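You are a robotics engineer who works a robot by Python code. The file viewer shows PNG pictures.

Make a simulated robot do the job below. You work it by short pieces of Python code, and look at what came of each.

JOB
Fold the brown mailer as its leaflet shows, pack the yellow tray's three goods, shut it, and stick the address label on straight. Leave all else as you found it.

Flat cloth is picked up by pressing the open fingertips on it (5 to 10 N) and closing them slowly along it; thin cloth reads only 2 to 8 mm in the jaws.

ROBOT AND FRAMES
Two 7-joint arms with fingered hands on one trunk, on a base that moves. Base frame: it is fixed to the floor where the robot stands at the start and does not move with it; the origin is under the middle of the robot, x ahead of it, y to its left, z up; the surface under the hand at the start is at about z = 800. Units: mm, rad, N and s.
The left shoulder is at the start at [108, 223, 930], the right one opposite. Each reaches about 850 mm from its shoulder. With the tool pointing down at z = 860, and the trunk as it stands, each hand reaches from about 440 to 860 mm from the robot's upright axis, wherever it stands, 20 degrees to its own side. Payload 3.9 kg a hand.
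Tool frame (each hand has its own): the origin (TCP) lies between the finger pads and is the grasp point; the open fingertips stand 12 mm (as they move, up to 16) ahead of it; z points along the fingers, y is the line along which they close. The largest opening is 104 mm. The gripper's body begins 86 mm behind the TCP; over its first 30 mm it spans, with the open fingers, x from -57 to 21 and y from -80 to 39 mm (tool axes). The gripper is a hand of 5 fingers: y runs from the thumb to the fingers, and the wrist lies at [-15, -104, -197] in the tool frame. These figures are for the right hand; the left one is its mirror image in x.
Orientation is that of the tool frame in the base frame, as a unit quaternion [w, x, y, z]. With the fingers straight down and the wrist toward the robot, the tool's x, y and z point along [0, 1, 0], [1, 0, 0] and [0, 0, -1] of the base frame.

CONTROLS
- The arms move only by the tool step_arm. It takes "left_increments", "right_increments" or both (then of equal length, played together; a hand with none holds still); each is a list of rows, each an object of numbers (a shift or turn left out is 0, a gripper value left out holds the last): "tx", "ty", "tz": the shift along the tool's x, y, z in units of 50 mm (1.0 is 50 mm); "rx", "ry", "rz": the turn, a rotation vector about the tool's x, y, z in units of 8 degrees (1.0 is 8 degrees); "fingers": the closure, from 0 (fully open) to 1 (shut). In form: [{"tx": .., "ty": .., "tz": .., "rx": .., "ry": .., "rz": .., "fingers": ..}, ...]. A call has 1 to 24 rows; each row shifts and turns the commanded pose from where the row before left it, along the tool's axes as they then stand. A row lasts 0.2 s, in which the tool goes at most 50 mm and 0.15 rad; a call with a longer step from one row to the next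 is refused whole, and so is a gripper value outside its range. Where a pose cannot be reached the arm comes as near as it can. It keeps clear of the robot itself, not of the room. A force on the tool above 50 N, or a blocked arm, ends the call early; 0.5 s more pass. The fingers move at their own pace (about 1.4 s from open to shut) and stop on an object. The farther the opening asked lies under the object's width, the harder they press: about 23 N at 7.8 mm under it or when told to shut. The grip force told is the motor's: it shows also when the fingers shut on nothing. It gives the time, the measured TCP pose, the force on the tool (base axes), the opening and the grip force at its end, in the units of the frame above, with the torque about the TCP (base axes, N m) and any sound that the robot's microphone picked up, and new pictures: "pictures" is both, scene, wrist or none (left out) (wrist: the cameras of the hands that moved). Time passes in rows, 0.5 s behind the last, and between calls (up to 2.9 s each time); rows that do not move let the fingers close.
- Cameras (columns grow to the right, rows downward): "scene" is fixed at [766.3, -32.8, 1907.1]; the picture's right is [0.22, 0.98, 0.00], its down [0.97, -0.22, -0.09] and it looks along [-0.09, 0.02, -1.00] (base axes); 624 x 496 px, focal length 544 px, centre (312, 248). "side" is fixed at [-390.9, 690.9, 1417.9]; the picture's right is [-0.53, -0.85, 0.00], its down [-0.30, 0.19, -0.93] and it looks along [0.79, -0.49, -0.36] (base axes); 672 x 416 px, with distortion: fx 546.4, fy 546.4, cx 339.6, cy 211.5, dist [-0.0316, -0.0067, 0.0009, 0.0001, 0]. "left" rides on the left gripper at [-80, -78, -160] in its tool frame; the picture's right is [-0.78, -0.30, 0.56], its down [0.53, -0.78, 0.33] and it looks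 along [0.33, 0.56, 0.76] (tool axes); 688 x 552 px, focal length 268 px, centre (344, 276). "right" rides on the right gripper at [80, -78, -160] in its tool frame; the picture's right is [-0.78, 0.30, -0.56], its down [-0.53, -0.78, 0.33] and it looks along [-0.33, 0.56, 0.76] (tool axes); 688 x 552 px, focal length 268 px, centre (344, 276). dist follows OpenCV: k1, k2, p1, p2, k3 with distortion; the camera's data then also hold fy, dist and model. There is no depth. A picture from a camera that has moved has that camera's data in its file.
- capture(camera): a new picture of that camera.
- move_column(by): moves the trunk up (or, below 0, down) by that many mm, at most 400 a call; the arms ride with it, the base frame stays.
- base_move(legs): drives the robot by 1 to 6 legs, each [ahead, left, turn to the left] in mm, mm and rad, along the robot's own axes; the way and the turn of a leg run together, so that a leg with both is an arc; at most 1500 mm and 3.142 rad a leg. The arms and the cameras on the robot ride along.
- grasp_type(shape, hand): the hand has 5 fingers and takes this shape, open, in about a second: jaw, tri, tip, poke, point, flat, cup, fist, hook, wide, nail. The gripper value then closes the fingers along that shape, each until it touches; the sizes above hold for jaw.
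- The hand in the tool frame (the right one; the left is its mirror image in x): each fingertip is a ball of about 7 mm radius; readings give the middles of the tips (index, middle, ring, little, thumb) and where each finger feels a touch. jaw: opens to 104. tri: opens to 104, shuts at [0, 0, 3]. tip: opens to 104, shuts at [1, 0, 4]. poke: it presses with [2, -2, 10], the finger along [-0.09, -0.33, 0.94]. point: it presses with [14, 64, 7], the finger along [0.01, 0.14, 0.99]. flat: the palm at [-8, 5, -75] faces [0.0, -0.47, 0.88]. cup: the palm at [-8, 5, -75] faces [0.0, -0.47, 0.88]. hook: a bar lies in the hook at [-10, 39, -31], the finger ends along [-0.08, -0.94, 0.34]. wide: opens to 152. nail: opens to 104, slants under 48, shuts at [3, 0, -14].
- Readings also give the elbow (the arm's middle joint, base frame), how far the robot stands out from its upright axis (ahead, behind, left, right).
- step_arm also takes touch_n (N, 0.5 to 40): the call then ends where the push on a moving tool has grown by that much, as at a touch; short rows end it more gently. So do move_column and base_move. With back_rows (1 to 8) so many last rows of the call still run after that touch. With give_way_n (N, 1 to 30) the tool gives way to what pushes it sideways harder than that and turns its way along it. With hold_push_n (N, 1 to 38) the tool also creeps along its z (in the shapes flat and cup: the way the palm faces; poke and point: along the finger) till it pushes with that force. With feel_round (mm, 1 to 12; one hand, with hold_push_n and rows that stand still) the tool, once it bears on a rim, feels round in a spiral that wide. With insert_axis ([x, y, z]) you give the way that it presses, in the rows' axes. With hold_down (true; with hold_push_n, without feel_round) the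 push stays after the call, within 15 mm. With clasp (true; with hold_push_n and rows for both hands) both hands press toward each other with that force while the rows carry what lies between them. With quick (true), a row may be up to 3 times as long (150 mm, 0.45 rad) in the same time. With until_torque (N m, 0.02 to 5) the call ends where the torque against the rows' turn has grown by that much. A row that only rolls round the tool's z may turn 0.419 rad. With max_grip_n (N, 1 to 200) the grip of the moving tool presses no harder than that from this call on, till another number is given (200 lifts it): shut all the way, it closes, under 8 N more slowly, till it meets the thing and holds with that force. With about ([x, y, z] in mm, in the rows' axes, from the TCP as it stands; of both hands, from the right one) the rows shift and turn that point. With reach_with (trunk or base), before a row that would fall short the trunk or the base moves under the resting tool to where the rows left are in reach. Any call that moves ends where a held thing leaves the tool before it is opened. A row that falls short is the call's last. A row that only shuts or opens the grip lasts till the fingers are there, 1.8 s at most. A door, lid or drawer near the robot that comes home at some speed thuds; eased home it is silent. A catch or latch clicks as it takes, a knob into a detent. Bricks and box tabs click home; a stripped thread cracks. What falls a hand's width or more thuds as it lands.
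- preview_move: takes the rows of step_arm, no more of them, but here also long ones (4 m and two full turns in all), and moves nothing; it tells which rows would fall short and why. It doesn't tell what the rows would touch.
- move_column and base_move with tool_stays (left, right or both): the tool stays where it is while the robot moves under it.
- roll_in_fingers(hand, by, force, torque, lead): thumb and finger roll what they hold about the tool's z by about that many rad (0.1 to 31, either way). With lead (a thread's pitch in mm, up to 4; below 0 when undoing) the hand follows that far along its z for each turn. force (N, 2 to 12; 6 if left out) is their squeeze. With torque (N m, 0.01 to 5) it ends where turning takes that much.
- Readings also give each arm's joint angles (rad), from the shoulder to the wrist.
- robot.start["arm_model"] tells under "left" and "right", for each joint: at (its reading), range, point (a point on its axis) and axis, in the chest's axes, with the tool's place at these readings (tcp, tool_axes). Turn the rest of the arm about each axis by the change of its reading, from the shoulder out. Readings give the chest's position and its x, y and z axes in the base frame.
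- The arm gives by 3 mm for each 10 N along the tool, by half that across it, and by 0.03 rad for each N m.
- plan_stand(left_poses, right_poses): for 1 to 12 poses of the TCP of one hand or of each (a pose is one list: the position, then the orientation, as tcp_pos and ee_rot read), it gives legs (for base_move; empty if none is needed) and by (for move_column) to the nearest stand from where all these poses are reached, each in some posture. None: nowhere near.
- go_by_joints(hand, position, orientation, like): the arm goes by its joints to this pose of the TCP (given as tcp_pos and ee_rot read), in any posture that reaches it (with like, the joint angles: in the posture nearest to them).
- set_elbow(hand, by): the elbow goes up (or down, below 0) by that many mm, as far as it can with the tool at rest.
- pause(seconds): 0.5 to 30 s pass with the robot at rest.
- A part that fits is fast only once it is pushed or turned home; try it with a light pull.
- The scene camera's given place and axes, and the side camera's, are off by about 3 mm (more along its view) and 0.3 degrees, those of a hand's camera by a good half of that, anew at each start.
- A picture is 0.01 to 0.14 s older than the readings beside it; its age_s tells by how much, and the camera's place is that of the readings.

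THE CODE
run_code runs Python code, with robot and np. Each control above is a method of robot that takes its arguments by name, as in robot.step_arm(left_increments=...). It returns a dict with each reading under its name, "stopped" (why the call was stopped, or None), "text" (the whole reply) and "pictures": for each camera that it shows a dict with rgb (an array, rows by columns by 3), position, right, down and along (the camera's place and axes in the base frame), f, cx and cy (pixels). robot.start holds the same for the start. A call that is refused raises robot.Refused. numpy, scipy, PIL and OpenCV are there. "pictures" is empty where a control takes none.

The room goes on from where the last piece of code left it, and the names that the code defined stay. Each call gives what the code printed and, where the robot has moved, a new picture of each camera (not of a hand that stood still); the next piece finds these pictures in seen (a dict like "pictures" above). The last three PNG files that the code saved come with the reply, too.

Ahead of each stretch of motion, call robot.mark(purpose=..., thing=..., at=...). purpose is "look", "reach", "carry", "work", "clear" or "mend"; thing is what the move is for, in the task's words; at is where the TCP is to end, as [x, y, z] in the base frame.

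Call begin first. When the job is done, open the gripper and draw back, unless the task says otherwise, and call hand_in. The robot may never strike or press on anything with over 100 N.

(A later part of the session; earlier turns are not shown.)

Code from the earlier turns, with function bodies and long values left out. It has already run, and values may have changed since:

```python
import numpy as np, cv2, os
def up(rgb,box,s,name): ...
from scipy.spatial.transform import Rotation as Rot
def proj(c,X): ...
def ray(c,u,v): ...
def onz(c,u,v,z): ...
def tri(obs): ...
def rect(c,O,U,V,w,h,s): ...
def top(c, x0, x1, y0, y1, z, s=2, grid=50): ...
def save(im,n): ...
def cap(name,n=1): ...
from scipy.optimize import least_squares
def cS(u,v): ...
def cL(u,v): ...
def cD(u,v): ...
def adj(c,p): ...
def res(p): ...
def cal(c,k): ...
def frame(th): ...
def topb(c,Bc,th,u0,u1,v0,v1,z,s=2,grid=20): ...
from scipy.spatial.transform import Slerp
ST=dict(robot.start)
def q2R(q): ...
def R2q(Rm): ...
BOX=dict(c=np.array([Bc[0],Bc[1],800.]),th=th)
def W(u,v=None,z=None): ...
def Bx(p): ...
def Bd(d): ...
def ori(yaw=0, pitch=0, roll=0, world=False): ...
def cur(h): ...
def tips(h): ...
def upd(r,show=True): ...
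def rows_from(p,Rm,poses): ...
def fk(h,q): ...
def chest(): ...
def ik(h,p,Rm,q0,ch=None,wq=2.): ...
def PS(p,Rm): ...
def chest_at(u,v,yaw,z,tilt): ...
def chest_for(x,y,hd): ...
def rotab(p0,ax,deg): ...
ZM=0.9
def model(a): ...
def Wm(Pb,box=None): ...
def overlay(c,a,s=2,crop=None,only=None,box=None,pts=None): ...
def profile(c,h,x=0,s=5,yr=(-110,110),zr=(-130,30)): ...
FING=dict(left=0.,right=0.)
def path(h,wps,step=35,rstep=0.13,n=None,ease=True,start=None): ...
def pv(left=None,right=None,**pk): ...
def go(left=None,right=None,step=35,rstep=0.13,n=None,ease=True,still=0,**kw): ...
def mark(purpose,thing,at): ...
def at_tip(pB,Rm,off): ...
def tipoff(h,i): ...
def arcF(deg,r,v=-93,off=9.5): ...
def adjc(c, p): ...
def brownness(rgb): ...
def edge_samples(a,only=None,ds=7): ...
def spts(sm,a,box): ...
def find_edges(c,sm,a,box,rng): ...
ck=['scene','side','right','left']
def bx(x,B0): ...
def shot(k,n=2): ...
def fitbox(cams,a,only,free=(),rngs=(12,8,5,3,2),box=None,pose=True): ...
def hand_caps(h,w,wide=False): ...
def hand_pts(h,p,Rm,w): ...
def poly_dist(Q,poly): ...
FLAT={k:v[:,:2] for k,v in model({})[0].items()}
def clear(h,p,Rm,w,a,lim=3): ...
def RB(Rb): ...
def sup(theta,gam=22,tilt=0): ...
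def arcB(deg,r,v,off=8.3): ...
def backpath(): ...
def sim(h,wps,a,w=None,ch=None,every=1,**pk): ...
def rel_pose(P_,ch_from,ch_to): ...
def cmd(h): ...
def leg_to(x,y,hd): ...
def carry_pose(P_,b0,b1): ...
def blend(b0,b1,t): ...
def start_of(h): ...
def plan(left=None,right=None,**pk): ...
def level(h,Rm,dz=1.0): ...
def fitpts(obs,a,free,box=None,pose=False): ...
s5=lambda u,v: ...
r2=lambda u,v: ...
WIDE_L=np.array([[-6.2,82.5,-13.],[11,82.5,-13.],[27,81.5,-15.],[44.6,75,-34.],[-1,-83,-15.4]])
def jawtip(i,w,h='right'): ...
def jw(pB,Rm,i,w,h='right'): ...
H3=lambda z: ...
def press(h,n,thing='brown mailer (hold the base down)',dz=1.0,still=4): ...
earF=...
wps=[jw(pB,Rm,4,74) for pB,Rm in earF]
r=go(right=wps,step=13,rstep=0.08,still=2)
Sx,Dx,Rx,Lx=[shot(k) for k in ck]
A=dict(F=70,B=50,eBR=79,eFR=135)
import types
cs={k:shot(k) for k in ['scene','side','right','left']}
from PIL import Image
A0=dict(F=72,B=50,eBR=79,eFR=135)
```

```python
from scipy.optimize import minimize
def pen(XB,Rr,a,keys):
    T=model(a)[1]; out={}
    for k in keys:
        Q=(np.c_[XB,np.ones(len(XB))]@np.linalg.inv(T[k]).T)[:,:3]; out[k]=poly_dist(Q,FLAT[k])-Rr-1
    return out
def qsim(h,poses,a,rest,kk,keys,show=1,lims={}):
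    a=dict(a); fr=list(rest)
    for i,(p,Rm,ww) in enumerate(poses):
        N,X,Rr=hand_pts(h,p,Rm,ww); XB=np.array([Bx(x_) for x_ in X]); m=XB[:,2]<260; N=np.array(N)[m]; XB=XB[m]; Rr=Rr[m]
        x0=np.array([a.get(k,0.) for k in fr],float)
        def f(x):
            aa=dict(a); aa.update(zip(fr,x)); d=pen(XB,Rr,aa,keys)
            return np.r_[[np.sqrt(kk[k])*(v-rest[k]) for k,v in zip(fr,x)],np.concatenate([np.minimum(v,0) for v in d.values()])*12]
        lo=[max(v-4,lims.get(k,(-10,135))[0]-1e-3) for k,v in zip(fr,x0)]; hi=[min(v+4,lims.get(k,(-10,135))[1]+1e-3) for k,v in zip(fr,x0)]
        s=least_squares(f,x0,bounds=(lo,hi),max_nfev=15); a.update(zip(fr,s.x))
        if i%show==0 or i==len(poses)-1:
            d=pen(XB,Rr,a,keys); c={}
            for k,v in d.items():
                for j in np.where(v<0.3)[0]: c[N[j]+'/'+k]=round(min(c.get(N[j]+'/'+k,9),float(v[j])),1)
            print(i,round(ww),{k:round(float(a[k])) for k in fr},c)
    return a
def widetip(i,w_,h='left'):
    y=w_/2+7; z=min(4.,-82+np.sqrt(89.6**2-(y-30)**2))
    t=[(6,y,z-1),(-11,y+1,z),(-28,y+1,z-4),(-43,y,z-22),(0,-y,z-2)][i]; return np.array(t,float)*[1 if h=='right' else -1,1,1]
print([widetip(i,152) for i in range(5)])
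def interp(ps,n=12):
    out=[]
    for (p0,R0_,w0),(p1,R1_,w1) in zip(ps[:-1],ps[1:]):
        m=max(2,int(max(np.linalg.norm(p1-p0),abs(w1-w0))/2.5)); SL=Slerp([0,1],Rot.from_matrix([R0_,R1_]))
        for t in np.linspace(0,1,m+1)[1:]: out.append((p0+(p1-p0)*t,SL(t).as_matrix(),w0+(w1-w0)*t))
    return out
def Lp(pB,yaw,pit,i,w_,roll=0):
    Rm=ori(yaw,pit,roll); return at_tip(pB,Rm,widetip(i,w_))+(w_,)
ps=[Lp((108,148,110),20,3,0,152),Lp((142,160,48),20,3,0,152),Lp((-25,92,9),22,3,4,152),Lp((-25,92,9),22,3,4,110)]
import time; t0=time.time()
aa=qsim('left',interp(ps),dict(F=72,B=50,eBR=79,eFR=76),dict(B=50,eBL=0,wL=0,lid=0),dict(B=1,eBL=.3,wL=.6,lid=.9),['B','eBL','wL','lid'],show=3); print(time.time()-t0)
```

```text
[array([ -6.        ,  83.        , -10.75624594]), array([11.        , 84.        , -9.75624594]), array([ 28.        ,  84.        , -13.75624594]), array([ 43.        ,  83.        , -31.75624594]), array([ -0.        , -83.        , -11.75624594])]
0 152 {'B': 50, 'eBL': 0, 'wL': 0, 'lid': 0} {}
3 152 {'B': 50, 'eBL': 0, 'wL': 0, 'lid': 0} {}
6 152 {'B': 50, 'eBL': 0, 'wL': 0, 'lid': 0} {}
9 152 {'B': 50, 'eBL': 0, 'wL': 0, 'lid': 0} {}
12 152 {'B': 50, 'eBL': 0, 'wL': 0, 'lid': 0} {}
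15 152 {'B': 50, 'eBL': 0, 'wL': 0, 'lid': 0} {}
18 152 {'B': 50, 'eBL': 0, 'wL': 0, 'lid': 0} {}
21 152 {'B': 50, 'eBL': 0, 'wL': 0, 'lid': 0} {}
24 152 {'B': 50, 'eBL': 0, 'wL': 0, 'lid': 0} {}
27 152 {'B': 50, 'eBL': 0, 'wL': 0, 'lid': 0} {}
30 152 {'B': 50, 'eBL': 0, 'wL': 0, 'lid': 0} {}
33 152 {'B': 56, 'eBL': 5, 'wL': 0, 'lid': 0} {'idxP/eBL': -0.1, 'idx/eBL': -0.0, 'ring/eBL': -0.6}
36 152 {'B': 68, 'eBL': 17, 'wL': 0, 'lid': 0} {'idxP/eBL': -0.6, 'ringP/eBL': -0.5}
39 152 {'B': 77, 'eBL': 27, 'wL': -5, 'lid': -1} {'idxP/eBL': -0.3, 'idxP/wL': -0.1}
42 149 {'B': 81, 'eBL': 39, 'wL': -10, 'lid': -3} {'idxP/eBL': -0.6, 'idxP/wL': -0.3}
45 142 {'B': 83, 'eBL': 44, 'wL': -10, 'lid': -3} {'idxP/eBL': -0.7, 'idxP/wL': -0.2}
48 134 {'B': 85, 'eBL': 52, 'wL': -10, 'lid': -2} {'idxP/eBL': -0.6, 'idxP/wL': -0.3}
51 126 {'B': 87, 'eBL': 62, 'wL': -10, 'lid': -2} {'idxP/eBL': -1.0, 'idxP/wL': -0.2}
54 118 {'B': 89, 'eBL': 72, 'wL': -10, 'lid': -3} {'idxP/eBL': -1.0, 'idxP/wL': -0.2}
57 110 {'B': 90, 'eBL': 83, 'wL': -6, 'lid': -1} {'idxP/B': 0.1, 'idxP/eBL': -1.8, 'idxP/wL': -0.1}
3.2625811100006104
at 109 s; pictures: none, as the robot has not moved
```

```python
for yaw,roll,pit,th,w1 in[(27,0,3,(-25,92,9),125),(22,-10,6,(-25,92,9),125),(24,-6,5,(-30,90,9),125),(18,-12,7,(-25,95,9),125)]:
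    print('---',yaw,roll,pit,th)
    ps=[Lp((108,148,110),20,3,0,152,roll),Lp((142,160,48),20,3,0,152,roll),Lp(th,yaw,pit,4,152,roll),Lp(th,yaw,pit,4,w1,roll)]
    pz=interp(ps)
    p_,R_,_=ps[2]; print([Bx(p_+R_@t).round() for t in WIDE_L])
    aa=qsim('left',pz,dict(F=72,B=50,eBR=79,eFR=76),dict(B=50,eBL=0,wL=0,lid=0),dict(B=1,eBL=.3,wL=.6,lid=.9),['B','eBL','wL','lid'],show=4 )
    q,e,pts=ik('left',p_,R_,np.array(ST['left_joint angles']),wq=.3); print(q.round(2),round(e,1))
```

```text
--- 27 0 3 (-25, 92, 9)
[array([125., 161.,  19.]), array([117., 177.,  19.]), array([109., 191.,  21.]), array([ 94., 203.,  39.]), array([-25.,  91.,  13.])]
0 152 {'B': 50, 'eBL': 0, 'wL': 0, 'lid': 0} {}
4 152 {'B': 50, 'eBL': 0, 'wL': 0, 'lid': 0} {}
8 152 {'B': 50, 'eBL': 0, 'wL': 0, 'lid': 0} {}
12 152 {'B': 50, 'eBL': 0, 'wL': 0, 'lid': 0} {}
16 152 {'B': 50, 'eBL': 0, 'wL': 0, 'lid': 0} {}
20 152 {'B': 50, 'eBL': 0, 'wL': 0, 'lid': 0} {}
24 152 {'B': 50, 'eBL': 0, 'wL': 0, 'lid': 0} {}
28 152 {'B': 50, 'eBL': 0, 'wL': 0, 'lid': 0} {}
32 152 {'B': 54, 'eBL': 5, 'wL': 0, 'lid': 0} {'idx/eBL': -0.2}
36 152 {'B': 70, 'eBL': 21, 'wL': 0, 'lid': 0} {'idxP/eBL': -0.3}
40 152 {'B': 80, 'eBL': 34, 'wL': 0, 'lid': 0} {'idxP/eBL': -0.2}
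44 141 {'B': 83, 'eBL': 34, 'wL': 0, 'lid': 0} {'idxP/eBL': -0.3}
48 130 {'B': 86, 'eBL': 39, 'wL': 0, 'lid': 0} {'idxP/eBL': -0.3}
50 125 {'B': 89, 'eBL': 38, 'wL': 0, 'lid': 0} {'idxP/eBL': -0.3}
[ 0.57  0.67 -1.15  2.06  0.08 -1.68  1.58] 0.0
--- 22 -10 6 (-25, 92, 9)
[array([129., 151.,  28.]), array([122., 167.,  25.]), array([115., 181.,  24.]), array([100., 197.,  39.]), array([-25.,  92.,  13.])]
0 152 {'B': 50, 'eBL': 0, 'wL': 0, 'lid': 0} {}
4 152 {'B': 50, 'eBL': 0, 'wL': 0, 'lid': 0} {}
8 152 {'B': 50, 'eBL': 0, 'wL': 0, 'lid': 0} {}
12 152 {'B': 50, 'eBL': 0, 'wL': 0, 'lid': 0} {}
16 152 {'B': 50, 'eBL': 0, 'wL': 0, 'lid': 0} {}
20 152 {'B': 50, 'eBL': 0, 'wL': 0, 'lid': 0} {}
24 152 {'B': 50, 'eBL': 0, 'wL': 0, 'lid': 0} {}
28 152 {'B': 50, 'eBL': 0, 'wL': 0, 'lid': 0} {}
32 152 {'B': 56, 'eBL': 8, 'wL': 0, 'lid': 0} {'ring/eBL': -1.2}
36 152 {'B': 72, 'eBL': 11, 'wL': 0, 'lid': 0} {'idxP/eBL': -1.5, 'midP/eBL': -1.5, 'ringP/eBL': -4.2}
40 149 {'B': 81, 'eBL': 27, 'wL': 0, 'lid': 0} {'idxP/eBL': -0.3}
44 138 {'B': 81, 'eBL': 39, 'wL': 0, 'lid': 0} {'idxP/eBL': -0.2}
48 128 {'B': 84, 'eBL': 43, 'wL': 0, 'lid': 0} {'idxP/eBL': -0.3}
49 125 {'B': 86, 'eBL': 42, 'wL': 0, 'lid': 0} {'idxP/eBL': -0.3}
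[-0.1   0.07 -0.25  2.12  2.86  1.3  -2.45] 0.0
--- 24 -6 5 (-30, 90, 9)
[array([122., 153.,  25.]), array([115., 169.,  23.]), array([108., 183.,  24.]), array([ 92., 197.,  40.]), array([-30.,  89.,  13.])]
0 152 {'B': 50, 'eBL': 0, 'wL': 0, 'lid': 0} {}
4 152 {'B': 50, 'eBL': 0, 'wL': 0, 'lid': 0} {}
8 152 {'B': 50, 'eBL': 0, 'wL': 0, 'lid': 0} {}
12 152 {'B': 50, 'eBL': 0, 'wL': 0, 'lid': 0} {}
16 152 {'B': 50, 'eBL': 0, 'wL': 0, 'lid': 0} {}
20 152 {'B': 50, 'eBL': 0, 'wL': 0, 'lid': 0} {}
24 152 {'B': 50, 'eBL': 0, 'wL': 0, 'lid': 0} {}
28 152 {'B': 50, 'eBL': 0, 'wL': 0, 'lid': 0} {}
32 152 {'B': 57, 'eBL': 7, 'wL': 0, 'lid': 0} {'idx/eBL': 0.2, 'ring/eBL': -0.6}
36 152 {'B': 72, 'eBL': 23, 'wL': 0, 'lid': 0} {'idxP/eBL': -0.2}
40 152 {'B': 82, 'eBL': 37, 'wL': 0, 'lid': 0} {'idxP/eBL': -0.2}
44 141 {'B': 85, 'eBL': 39, 'wL': 0, 'lid': 0} {'idxP/eBL': -0.3}
48 130 {'B': 87, 'eBL': 47, 'wL': 0, 'lid': 0} {'idxP/eBL': -0.3}
50 125 {'B': 91, 'eBL': 44, 'wL': 0, 'lid': 0} {'idxP/eBL': -0.4}
[ 0.    0.27 -0.45  2.12  2.86  1.46 -2.2 ] 0.0
--- 18 -12 7 (-25, 95, 9)
[array([132., 144.,  31.]), array([126., 160.,  28.]), array([120., 175.,  26.]), array([105., 192.,  40.]), array([-25.,  95.,  13.])]
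0 152 {'B': 50, 'eBL': 0, 'wL': 0, 'lid': 0} {}
4 152 {'B': 50, 'eBL': 0, 'wL': 0, 'lid': 0} {}
8 152 {'B': 50, 'eBL': 0, 'wL': 0, 'lid': 0} {}
12 152 {'B': 50, 'eBL': 0, 'wL': 0, 'lid': 0} {}
16 152 {'B': 50, 'eBL': 0, 'wL': 0, 'lid': 0} {}
20 152 {'B': 50, 'eBL': 0, 'wL': 0, 'lid': 0} {}
24 152 {'B': 50, 'eBL': 0, 'wL': 0, 'lid': 0} {}
28 152 {'B': 50, 'eBL': 0, 'wL': 0, 'lid': 0} {}
32 152 {'B': 57, 'eBL': 6, 'wL': 0, 'lid': 0} {'ring/eBL': -1.6}
36 152 {'B': 73, 'eBL': -5, 'wL': 0, 'lid': 0} {'idxP/eBL': -3.8, 'midP/eBL': -6.2, 'mid/eBL': -1.1, 'ringP/eBL': -6.8, 'ring/eBL': -6.5, 'lit/eBL': -1.5}
40 147 {'B': 81, 'eBL': -10, 'wL': 0, 'lid': 0} {'idxP/eBL': -7.8, 'midP/eBL': -7.9, 'mid/eBL': -1.5, 'ringP/eBL': -4.6, 'ring/eBL': -7.4, 'lit/eBL': -4.5}
44 136 {'B': 88, 'eBL': -10, 'wL': -3, 'lid': -1} {'idxP/eBL': -6.3, 'midP/eBL': -8.8, 'mid/eBL': -1.5, 'ringP/eBL': -3.8, 'ring/eBL': -6.9, 'lit/eBL': -6.3, 'idxP/wL': -0.0}
48 125 {'B': 94, 'eBL': -10, 'wL': -10, 'lid': -8} {'idxP/eBL': -5.4, 'midP/eBL': -9.4, 'mid/eBL': -2.4, 'ringP/eBL': -2.4, 'ring/eBL': -6.9, 'lit/eBL': -6.6, 'idxP/wL': -0.9}
[-0.15 -0.37  0.06  2.13  2.86  1.13 -3.  ] 5.3
at 109 s; pictures: none, as the robot has not moved
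```

```python
A1=dict(F=72,B=50,eBR=79,eFR=76)
def wl(pB,yaw,pit,i,roll=0):
    Rm=ori(yaw,pit,roll); return at_tip(pB,Rm,WIDE_L[i])
Lw=[(W(10,82,55),ori(-86,0)),(W(10,98,100),ori(-40,1)),wl((108,150,108),20,3,0)]
sim('left',Lw+[wl((143,162,48),23,3,0),wl((-25,92,9),27,3,4)],A1,w=152,every=2)
Rw=[(W(-36,-118,78),ori(76,44),0.15),(W(-28,-215,85),ori(80,46),0),(W(-15,-315,35),ori(82,49),0),jw((0,-292,-10),ori(82,50),1,104)]
sim('right',Rw+[jw((0,-255,-12),ori(82,50),1,104)],dict(A1),every=1)
pv(left=Lw,right=Rw)
```

```text
0 [10. 82. 14.] 0.0 [ 1.2  0.9 -1.7  1.9  1.7 -0.7 -0.8] low th 16 {}
2 [10. 82. 63.] 0.0 [ 1.3  1.  -1.7  2.   1.6 -0.7 -0.5] low mid 66 {}
4 [10. 86. 84.] 0.0 [ 1.3  1.  -1.6  2.1  1.3 -0.7 -0.1] low mid 87 {}
6 [10. 92. 96.] 0.0 [ 1.2  1.1 -1.6  2.2  1.  -0.8  0.3] low th 99 {}
8 [ 10.  99. 100.] 0.0 [ 1.1  1.1 -1.5  2.3  0.8 -0.9  0.7] low th 102 {}
10 [ 11. 105. 100.] 0.0 [ 1.1  1.  -1.5  2.4  0.6 -1.1  1. ] low th 101 {}
12 [ 14. 113.  98.] 0.0 [ 1.   1.  -1.4  2.4  0.5 -1.3  1.3] low th 99 {}
14 [ 20. 120.  96.] 0.0 [ 1.   0.9 -1.4  2.4  0.4 -1.5  1.5] low th 96 {}
16 [ 28. 127.  91.] 0.0 [ 1.   0.8 -1.4  2.3  0.4 -1.7  1.7] low th 91 {}
18 [ 62. 135.  44.] 0.0 [ 0.9  0.8 -1.4  2.1  0.3 -1.6  1.7] low th 43 {}
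20 [ 49. 131.  -2.] 0.0 [ 0.8  0.7 -1.5  2.1  0.2 -1.6  1.8] low th -3 {'th/base': -5, 'idxP/eBL': -3, 'idx/eBL': -6, 'midP/eBL': 3, 'mid/eBL': -6, 'ring/eBL': -7}
0 [-37. -72.  68.] 0.0 [ 0.9  1.  -1.7  2.   0.5  0.3  0.3] low th 27 {'thP/eFR': -9, 'th/eFR': -6}
1 [ -37. -105.   76.] 0.0 [ 1.   1.1 -1.8  2.   0.5  0.4  0.4] low th 32 {'th/eFR': 3}
2 [ -35. -138.   80.] 0.0 [ 1.1  1.1 -1.9  2.   0.4  0.5  0.5] low th 34 {}
3 [ -32. -172.   83.] 0.0 [ 1.1  1.2 -1.9  1.9  0.3  0.6  0.6] low th 35 {}
4 [ -29. -205.   85.] 0.0 [ 1.2  1.2 -2.   1.9  0.3  0.8  0.6] low th 34 {}
5 [ -25. -238.   82.] 0.0 [ 1.2  1.3 -2.   1.8  0.2  0.9  0.7] low th 31 {}
6 [ -21. -274.   69.] 0.0 [ 1.1  1.3 -2.   1.6  0.2  1.   0.7] low th 17 {}
7 [ -16. -304.   49.] 0.0 [ 1.1  1.2 -2.   1.5  0.2  1.2  0.6] low th -3 {}
8 [ -15. -318.   27.] 0.0 [ 1.   1.2 -2.   1.3  0.3  1.3  0.6] low th -27 {}
9 [ -15. -326.  -14.] 0.0 [ 0.9  1.  -2.   1.2  0.3  1.4  0.5] low th -67 {}
10 [ -16. -330.  -49.] 0.0 [ 0.8  0.9 -2.   1.   0.3  1.5  0.5] low th -103 {}
11 [ -17. -316.  -56.] 0.0 [ 0.8  0.9 -2.   1.   0.3  1.4  0.5] low th -109 {}
12 [ -17. -294.  -56.] 0.0 [ 0.8  0.9 -2.   1.   0.3  1.4  0.5] low th -110 {'idx/iR': -4, 'mid/iR': -4, 'ring/iR': -2, 'lit/iR': 0}
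18 rows: every row is in reach
left fingertips at the last pose, as now bent (base frame): [[610.0, -429.0, 910.0], [607.0, -413.0, 910.0], [603.0, -397.0, 914.0], [592.0, -381.0, 934.0], [448.0, -466.0, 905.0]]
right fingertips at the last pose, as now bent (base frame): [[442.0, -863.0, 778.0], [458.0, -868.0, 777.0], [473.0, -873.0, 780.0], [486.0, -886.0, 790.0], [434.0, -921.0, 710.0]]
at 109 s; pictures: scene, side
```

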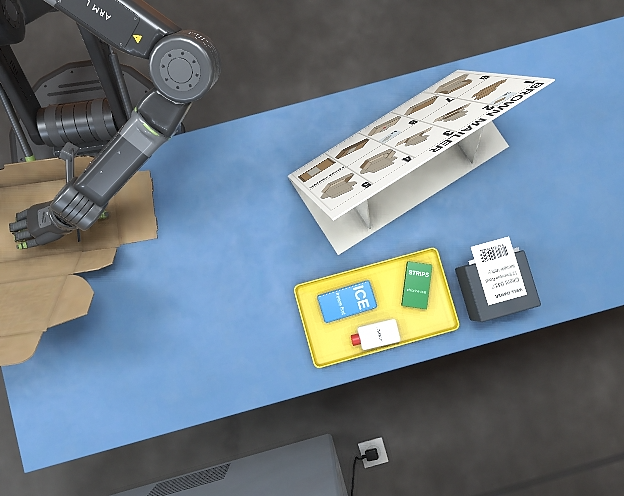

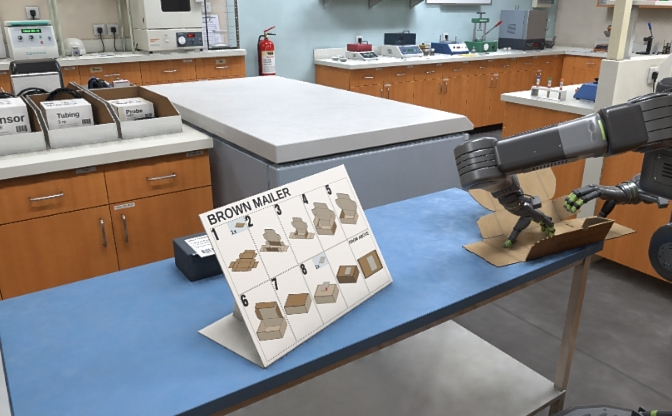

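```python
def go2(left=None,right=None,dl=0,dr=0,step=35,rstep=0.13,still=0,**kw):
    o={}
    for h_,w_,d_ in(('left',left,dl),('right',right,dr)):
        if w_:
            rows,fe=path(h_,w_,start=start_of(h_),step=step,rstep=rstep); o[h_]=([{'tx':0.}]*d_+rows,fe)
    N=max(len(v[0]) for v in o.values())+still; rows={h_:v[0]+[{'tx':0.}]*(N-len(v[0])) for h_,v in o.items()}; i=0
    while i<N:
        m=N-i if N-i<=24 else int(np.ceil((N-i)/np.ceil((N-i)/24)))
        r_=upd(robot.step_arm(**{h_+'_increments':v[i:i+m] for h_,v in rows.items()},**kw)); i+=m
        if r_['stopped']: break
    for h_,v in o.items(): FING[h_]=v[1]
    return r_
Rw=[(W(-36,-118,78),ori(76,44),0.15),(W(-28,-215,85),ori(80,46),0),(W(-15,-315,40),ori(82,49),0),jw((0,-295,-4),ori(82,50),1,104)]
mark('reach','brown mailer (right side panel; back wall)',Rw[-1][0])
go2(left=Lw,right=Rw,dl=3,step=28)
cs={k:shot(k) for k in ['scene','side','right','left']}
save(overlay(cs['left'],A1,s=1.6),'ovl.png'); save(overlay(cs['right'],A1,s=1.6),'ovr.png')
```

```text
t 113.9 stopped: None
  l tcpB [ 30.6 126.7  93.2] F [-0.5 -0.4 -0.7] w 151.5 gf 0.1 idx [109.9 148.4 110.5] th [-47.5  97.3 105.1]
  r tcpB [ -15.7 -334.9  -47.7] F [ 0.2 -0.5 -0.9] w 103.0 gf 0.0 idx [ -15.6 -295.8   -5.7] th [ -20.9 -370.8  -94.6]
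   | left joints allow a turn about the tool's z of: [4.712, -1.047]
   | right joints allow a turn about the tool's z of: [1.745, -3.84]
at 114 s; pictures: scene, right, left, side, ovl.png, ovr.png
```

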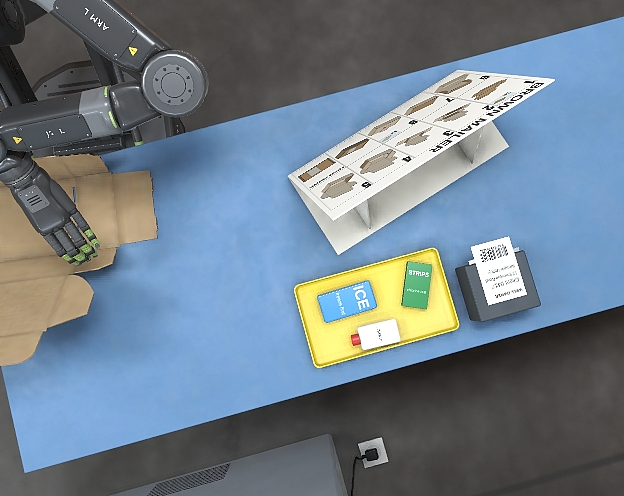

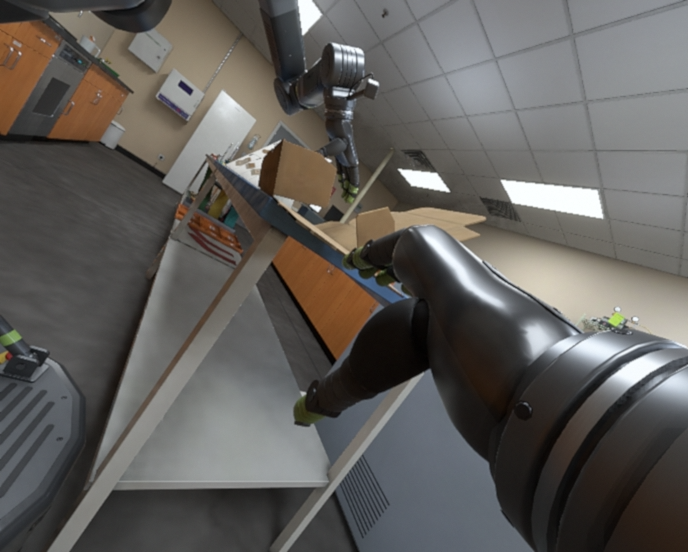

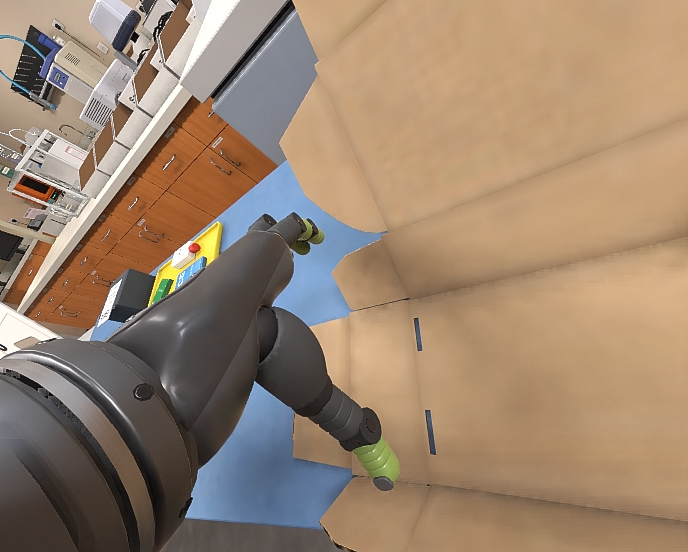

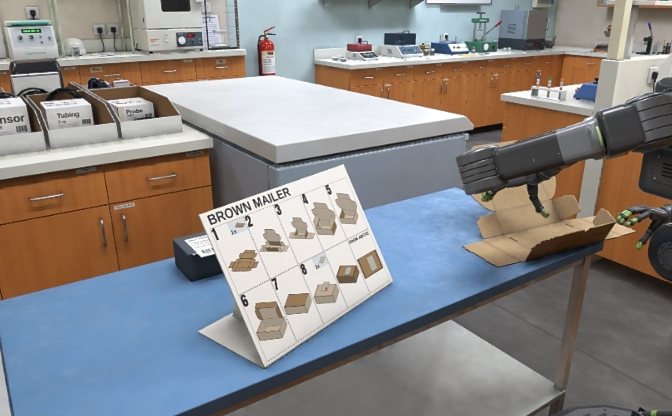

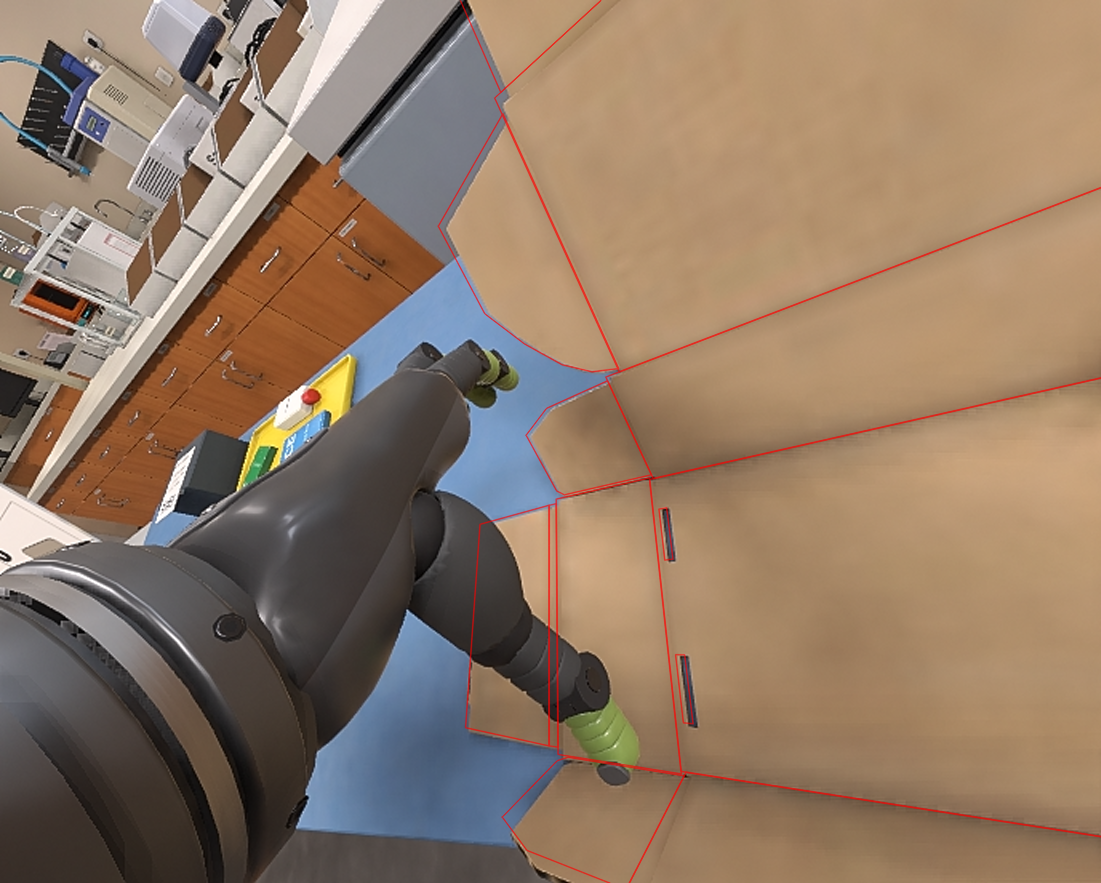

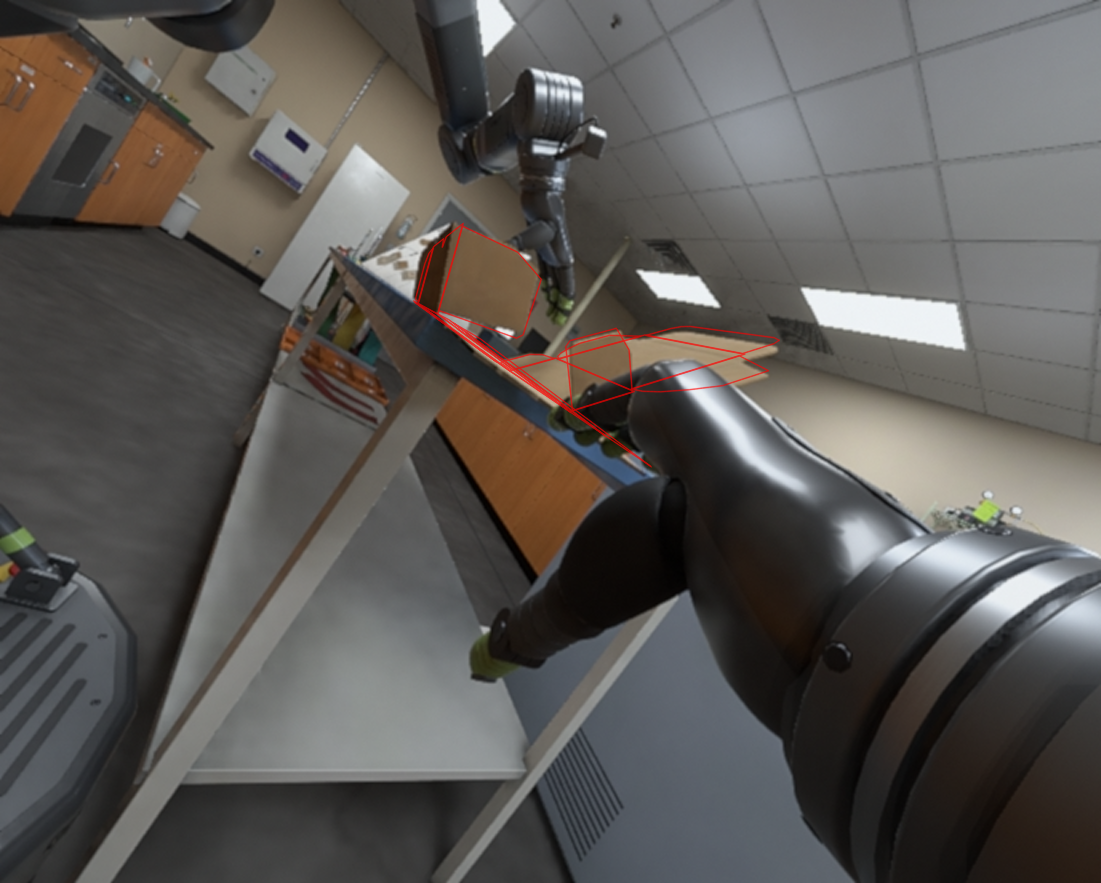

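```python
a2,b2=fitbox([cs['left'],cs['scene']],A1,['B','eBL','wL','tuck','iL','oL','eFL','slotLa','slotLb'],free=('B','lid','F'),rngs=(6,4,3,2))
raw=cs['right']['rgb']
save(np.vstack([cv2.resize(raw[130:310,240:500],None,fx=4,fy=4,interpolation=cv2.INTER_CUBIC),overlay(cs['right'],dict(A1,oR=-2),s=4,crop=(240,130,500,310),only=['oR','iR','sR','eFR','eBR','F'])]),'z.png')
```

```text
fit n [63, 99] med 0.43 [ 488.8 -566.7  800.4] -4.68 {'F': np.float64(64.6), 'B': np.float64(46.8), 'eBR': 79, 'eFR': 76, 'lid': np.float64(0.8)}
at 114 s; pictures: z.png
```

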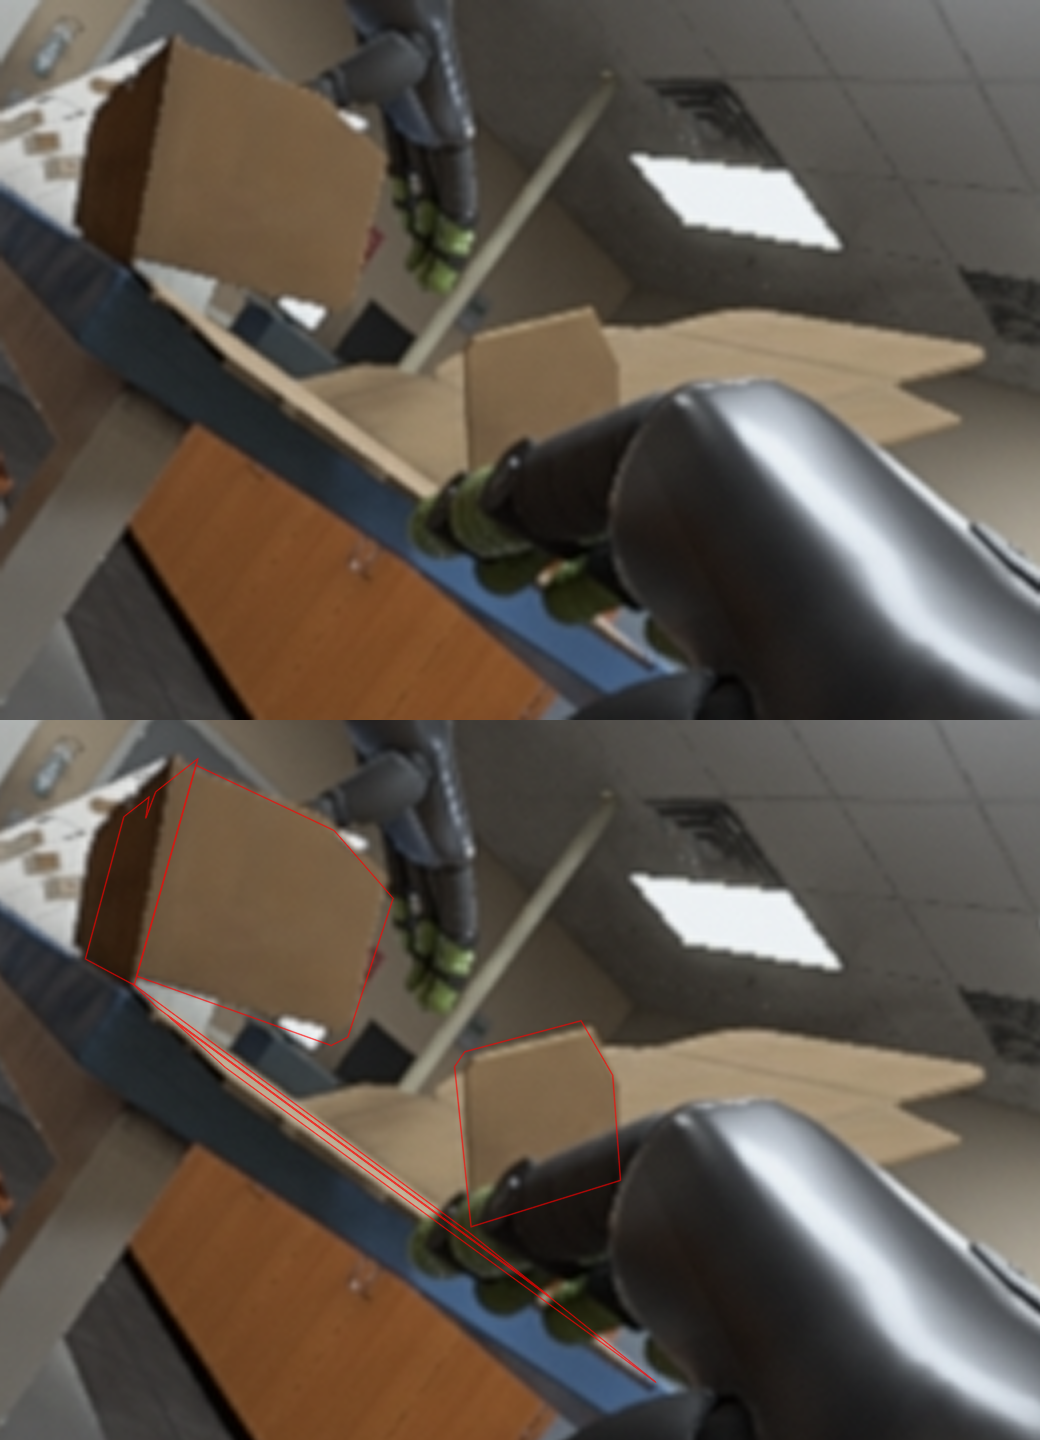

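```python
BOX['c'][:2]=[488.6,-566.5]; BOX['th']=np.radians(-4.8)
A1=dict(F=65,B=47,eBR=79,eFR=76,oR=-3)
def widetip(i,w_,h='left'):
    t=jawtip(i,w_,h); t[2]-=3.0*np.clip((w_-104)/48,0,1); return t
for yaw,p0,p1,th,w1,roll in[(27,14,8,(-4,90,9),90,0),(30,13,6,(-2,90,9),90,0),(28,13,8,(-2,92,9),88,-5)]:
    print('---',yaw,p0,p1,th,w1,roll)
    ps=[cur('left')+(152,),Lp((143,162,62),yaw,p0,0,152,roll),Lp(th,yaw,p0,4,152,roll)]+[Lp(th,yaw,p0+(p1-p0)*t,4,152+(w1-152)*t,roll) for t in(.25,.5,.75,1)]
    for k in(2,-1):
        p_,R_,w_=ps[k]; print([Bx(p_+R_@widetip(i,w_)).round() for i in range(5)])
    aa=qsim('left',interp(ps),A1,dict(B=47,eBL=0,wL=0,lid=0),dict(B=1,eBL=.3,wL=.6,lid=.9),['B','eBL','wL','lid'],show=4 )
    q,e,pts=ik('left',p_,R_,np.array(ST['left_joint angles']),wq=.3); print(q.round(2),round(e,1))
```

```text
--- 27 14 8 (-4, 90, 9) 90 0
[array([142., 158.,  48.]), array([136., 174.,  47.]), array([127., 188.,  51.]), array([116., 199.,  69.]), array([-4., 90.,  9.])]
[array([ 91., 131.,  22.]), array([ 84., 147.,  22.]), array([ 76., 162.,  26.]), array([ 66., 174.,  43.]), array([-4., 90.,  9.])]
0 152 {'B': 47, 'eBL': 0, 'wL': 0, 'lid': 0} {}
4 152 {'B': 47, 'eBL': 0, 'wL': 0, 'lid': 0} {}
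8 152 {'B': 47, 'eBL': 0, 'wL': 0, 'lid': 0} {}
12 152 {'B': 47, 'eBL': 0, 'wL': 0, 'lid': 0} {}
16 152 {'B': 47, 'eBL': 0, 'wL': 0, 'lid': 0} {}
20 152 {'B': 47, 'eBL': 0, 'wL': 0, 'lid': 0} {}
24 152 {'B': 47, 'eBL': 0, 'wL': 0, 'lid': 0} {}
28 152 {'B': 47, 'eBL': 0, 'wL': 0, 'lid': 0} {}
32 152 {'B': 47, 'eBL': 0, 'wL': 0, 'lid': 0} {}
36 147 {'B': 51, 'eBL': 5, 'wL': 0, 'lid': 0} {'mid/eBL': -1.3, 'ring/eBL': -0.4}
40 136 {'B': 67, 'eBL': 12, 'wL': -2, 'lid': 0} {'ringP/eBL': -3.2, 'ring/eBL': -3.3, 'idxP/wL': -0.0}
44 126 {'B': 74, 'eBL': 28, 'wL': -8, 'lid': -3} {'ringP/eBL': -0.6, 'idxP/wL': -0.1}
48 116 {'B': 78, 'eBL': 37, 'wL': -8, 'lid': -2} {'idxP/eBL': -0.4, 'idxP/wL': -0.1}
52 106 {'B': 82, 'eBL': 50, 'wL': -10, 'lid': -2} {'idxP/eBL': -0.7, 'idxP/wL': -0.3}
56 95 {'B': 86, 'eBL': 66, 'wL': -10, 'lid': -8} {'idxP/eBL': -1.3, 'idxP/wL': -0.6}
58 90 {'B': 87, 'eBL': 74, 'wL': -10, 'lid': -6} {'idxP/B': -0.3, 'idxP/eBL': -1.6, 'idxP/wL': -0.5}
[ 0.92  0.67 -1.59  2.12  0.16 -1.77  1.92] 0.0
--- 30 13 6 (-2, 90, 9) 90 0
[array([141., 166.,  45.]), array([134., 181.,  45.]), array([125., 195.,  49.]), array([113., 206.,  66.]), array([-2., 90.,  9.])]
[array([ 91., 137.,  19.]), array([ 83., 152.,  18.]), array([ 74., 166.,  22.]), array([ 64., 178.,  40.]), array([-2., 90.,  9.])]
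0 152 {'B': 47, 'eBL': 0, 'wL': 0, 'lid': 0} {}
4 152 {'B': 47, 'eBL': 0, 'wL': 0, 'lid': 0} {}
8 152 {'B': 47, 'eBL': 0, 'wL': 0, 'lid': 0} {}
12 152 {'B': 47, 'eBL': 0, 'wL': 0, 'lid': 0} {}
16 152 {'B': 47, 'eBL': 0, 'wL': 0, 'lid': 0} {}
20 152 {'B': 47, 'eBL': 0, 'wL': 0, 'lid': 0} {}
24 152 {'B': 47, 'eBL': 0, 'wL': 0, 'lid': 0} {}
28 152 {'B': 47, 'eBL': 0, 'wL': 0, 'lid': 0} {}
32 152 {'B': 47, 'eBL': 0, 'wL': 0, 'lid': 0} {}
36 149 {'B': 48, 'eBL': 1, 'wL': 0, 'lid': 0} {'idx/eBL': -0.2}
40 139 {'B': 64, 'eBL': 13, 'wL': 0, 'lid': 0} {'idxP/eBL': -0.6, 'midP/eBL': -0.4, 'ringP/eBL': -2.3, 'ring/eBL': -2.7}
44 129 {'B': 70, 'eBL': 29, 'wL': 0, 'lid': 0} {'ringP/eBL': -0.3}
48 118 {'B': 75, 'eBL': 33, 'wL': 0, 'lid': 0} {'idxP/eBL': -0.3, 'ringP/eBL': -0.0}
52 108 {'B': 81, 'eBL': 35, 'wL': -3, 'lid': -1} {'idxP/eBL': -0.4, 'idxP/wL': -0.0}
56 98 {'B': 85, 'eBL': 45, 'wL': -8, 'lid': -2} {'idxP/eBL': -0.5, 'idxP/wL': -0.1}
59 90 {'B': 88, 'eBL': 52, 'wL': -10, 'lid': -3} {'idxP/eBL': -0.7, 'idxP/wL': -0.2}
[ 0.91  0.66 -1.56  2.1   0.21 -1.78  1.93] 0.0
--- 28 13 8 (-2, 92, 9) 88 -5
[array([142., 166.,  46.]), array([135., 181.,  44.]), array([127., 196.,  46.]), array([114., 208.,  62.]), array([-2., 92.,  9.])]
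[array([ 90., 135.,  23.]), array([ 83., 151.,  20.]), array([ 74., 166.,  23.]), array([ 63., 179.,  39.]), array([-2., 92.,  9.])]
0 152 {'B': 47, 'eBL': 0, 'wL': 0, 'lid': 0} {}
4 152 {'B': 47, 'eBL': 0, 'wL': 0, 'lid': 0} {}
8 152 {'B': 47, 'eBL': 0, 'wL': 0, 'lid': 0} {}
12 152 {'B': 47, 'eBL': 0, 'wL': 0, 'lid': 0} {}
16 152 {'B': 47, 'eBL': 0, 'wL': 0, 'lid': 0} {}
20 152 {'B': 47, 'eBL': 0, 'wL': 0, 'lid': 0} {}
24 152 {'B': 47, 'eBL': 0, 'wL': 0, 'lid': 0} {}
28 152 {'B': 47, 'eBL': 0, 'wL': 0, 'lid': 0} {}
32 152 {'B': 47, 'eBL': 0, 'wL': 0, 'lid': 0} {}
36 149 {'B': 47, 'eBL': 0, 'wL': 0, 'lid': 0} {'idx/eBL': -0.0}
40 139 {'B': 63, 'eBL': 12, 'wL': 0, 'lid': 0} {'idxP/eBL': -0.3, 'midP/eBL': -0.6, 'ringP/eBL': -2.3, 'ring/eBL': -3.1}
44 128 {'B': 70, 'eBL': 27, 'wL': 0, 'lid': 0} {'ringP/eBL': -0.3}
48 117 {'B': 74, 'eBL': 33, 'wL': 0, 'lid': 0} {'idxP/eBL': -0.2, 'ringP/eBL': 0.3}
52 107 {'B': 80, 'eBL': 37, 'wL': 0, 'lid': 0} {'idxP/eBL': -0.2}
56 96 {'B': 87, 'eBL': 37, 'wL': -1, 'lid': 0} {'idxP/eBL': -0.3, 'idxP/wL': -0.0}
59 88 {'B': 89, 'eBL': 41, 'wL': -3, 'lid': -1} {'idxP/eBL': -0.5, 'idxP/wL': -0.0}
[ 0.89  0.72 -1.58  2.15  0.11 -1.71  1.97] 0.0
at 114 s; pictures: none, as the robot has not moved
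```

```python
Rl=ori(29,14,-5)
THB=np.array([0,92,9.3])
w1=wl((143,166,72),27,10,0,-4); w2=at_tip(THB+[0,0,2],Rl,tipoff('left',4))
print([Bx(w2[0]+Rl@t).round() for t in np.array(ST['left_fingertips'])])
mark('reach','brown mailer (base and back wall)',w2[0])
go(left=[w1,w2],step=20)
def vert(h): return [float(x) for x in cur(h)[1].T@[0,0,-1]]
mark('work','brown mailer (hold the base down)',w2[0]-[0,0,3])
upd(robot.step_arm(left_increments=[{'tz':0.}]*3,hold_push_n=14,hold_down=True,insert_axis=vert('left')))
cs={k:shot(k) for k in ['scene','side','right','left']}
save(overlay(cs['left'],A1,s=1.6),'ovl.png')
```

```text
[array([141., 169.,  50.]), array([134., 184.,  48.]), array([126., 197.,  51.]), array([106., 210.,  67.]), array([-0., 92., 11.])]
t 115.6 stopped: None
  l tcpB [ 74.7 132.8  16.1] F [ 0.5 -0.1 -0.5] w 151.5 gf 0.1 idx [143.  167.8  50.4] th [ 0.6 90.6 10.3]
  r tcpB [ -19.6 -334.   -47.7] F [-0.4  0.1 -0.7] w 103.0 gf 0.0 idx [ -19.2 -294.9   -5.7] th [ -25.1 -369.8  -94.6]
   | left_touch: [-, -, -, -, [0.9, -84.7, -8.5]]
   | left joints allow a turn about the tool's z of: [1.92, -0.524]
t 116.6 stopped: None
  l tcpB [ 75.1 131.3  11. ] F [ 2.   0.9 12.1] w 151.5 gf 0.1 idx [144.  166.7  43.4] th [ 1.1 89.6  7.7]
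  r tcpB [ -19.6 -334.   -49. ] F [-0.9  0.4 -0.4] w 103.0 gf 0.1 idx [ -19.2 -294.9   -7. ] th [ -25.1 -369.8  -95.9]
   | left_mean force: [1.34, 1.0, 8.34]
   | left_still pressing with: 14
   | left_touch: [-, -, -, -, [1.8, -84.5, -11.3]]
   | right_mean force: [-0.42, 0.13, -0.36]
   | left joints allow a turn about the tool's z of: [1.92, -1.047]
at 117 s; pictures: scene, left, side, ovl.png
```

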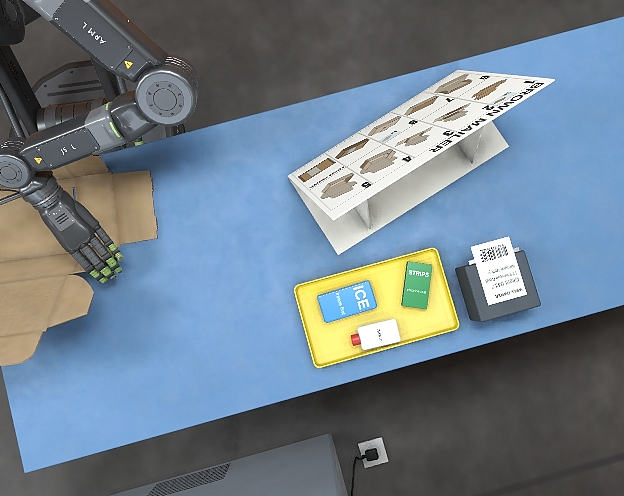

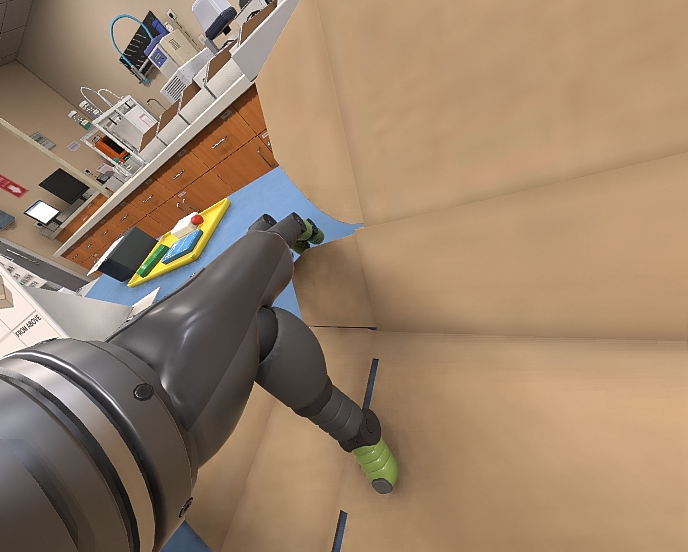

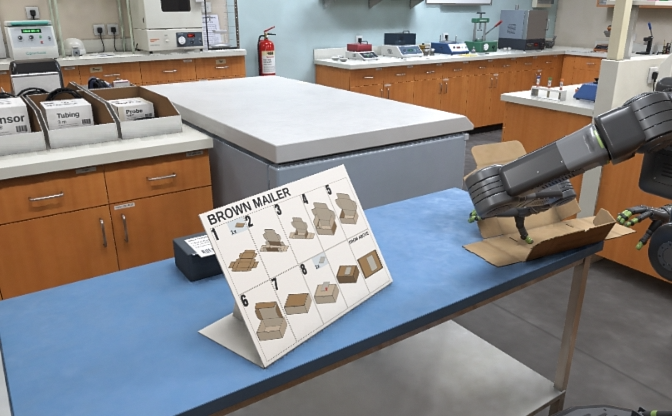

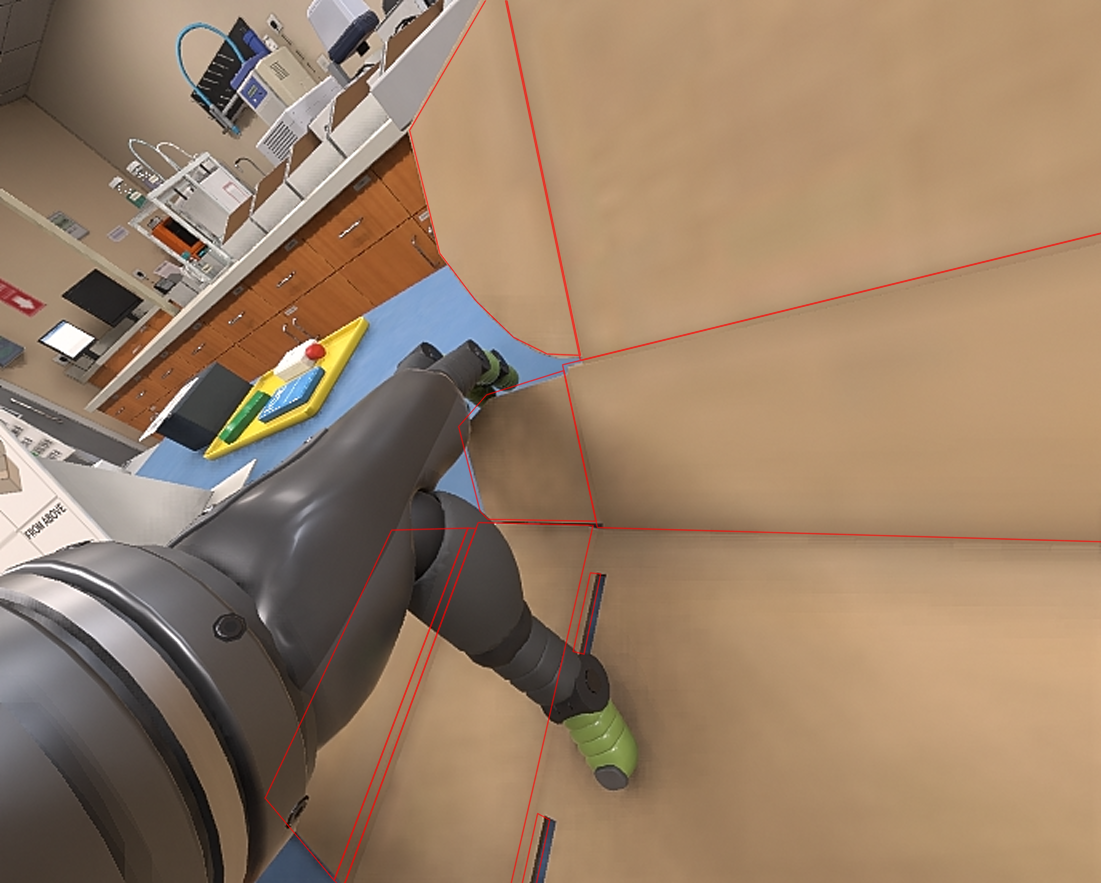

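```python
def wthumb(w_):
    y=w_/2+7.5; z=min(2.,-82+np.sqrt(98.5**2-(y-10)**2)); return np.array([0,-y,z])
pc,Rc_=cmd('left'); Rl=ori(29,14,-5)
thc=pc+Rl@wthumb(151.5); print(Bx(thc))
def closeL(w0,w1,p0,p1,n,yaw=29,roll=-5):
    poses=[]
    for t in np.arange(1,n+1)/n:
        w_=w0+(w1-w0)*t; Rm=ori(yaw,p0+(p1-p0)*t,roll); poses.append((thc-Rm@wthumb(w_),Rm,1-w_/152))
    return rows_from(thc-ori(yaw,p0,roll)@wthumb(w0),ori(yaw,p0,roll),poses),poses[-1][0]
rows,pe=closeL(151.5,102,14,10,9)
mark('work','brown mailer (pull the back wall upright)',pe)
upd(robot.step_arm(left_increments=rows+[{'tz':0.}]*2,hold_push_n=16,hold_down=True,insert_axis=vert('left'))); FING['left']=rows[-1]['fingers']
print(ST['left_fingertips'])
cs={k:shot(k) for k in ['scene','side','right','left']}
A1.update(B=82,eBL=35)
save(overlay(cs['left'],A1,s=1.6),'ovl.png'); save(overlay(cs['right'],A1,s=3,crop=(220,40,560,320)),'ovr.png')
```

```text
[-0.92123171 89.77619855  2.05517481]
t 119.4 stopped: None
  l tcpB [ 52.1 120.7  22. ] F [ 1.8  5.9 16.4] w 84.7 gf 9.6 idx [101.6 144.3  30.3] th [ 24.3 103.3  11.4]
  r tcpB [ -20.  -334.   -48.5] F [-0.5  0.6 -0.1] w 103.0 gf 0.0 idx [ -19.7 -295.    -6.4] th [ -25.4 -369.8  -95.5]
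   | left_mean force: [1.4, 3.87, 15.87]
   | left_still pressing with: 16
   | left_touch: [[-6.8, 42.6, -41.4], -, -, [39.0, 53.8, -27.1], [5.5, -36.8, 12.8]]
   | right_mean force: [-0.19, 0.19, 0.06]
   | left joints allow a turn about the tool's z of: [1.745, -0.873]
[[-4.9, 55.2, 2.5], [10.9, 56.1, 3.1], [26.9, 70.8, -6.6], [43.9, 59.7, -20.1], [-0.2, -34.2, 4.4]]
at 120 s; pictures: scene, left, side, ovl.png, ovr.png
```

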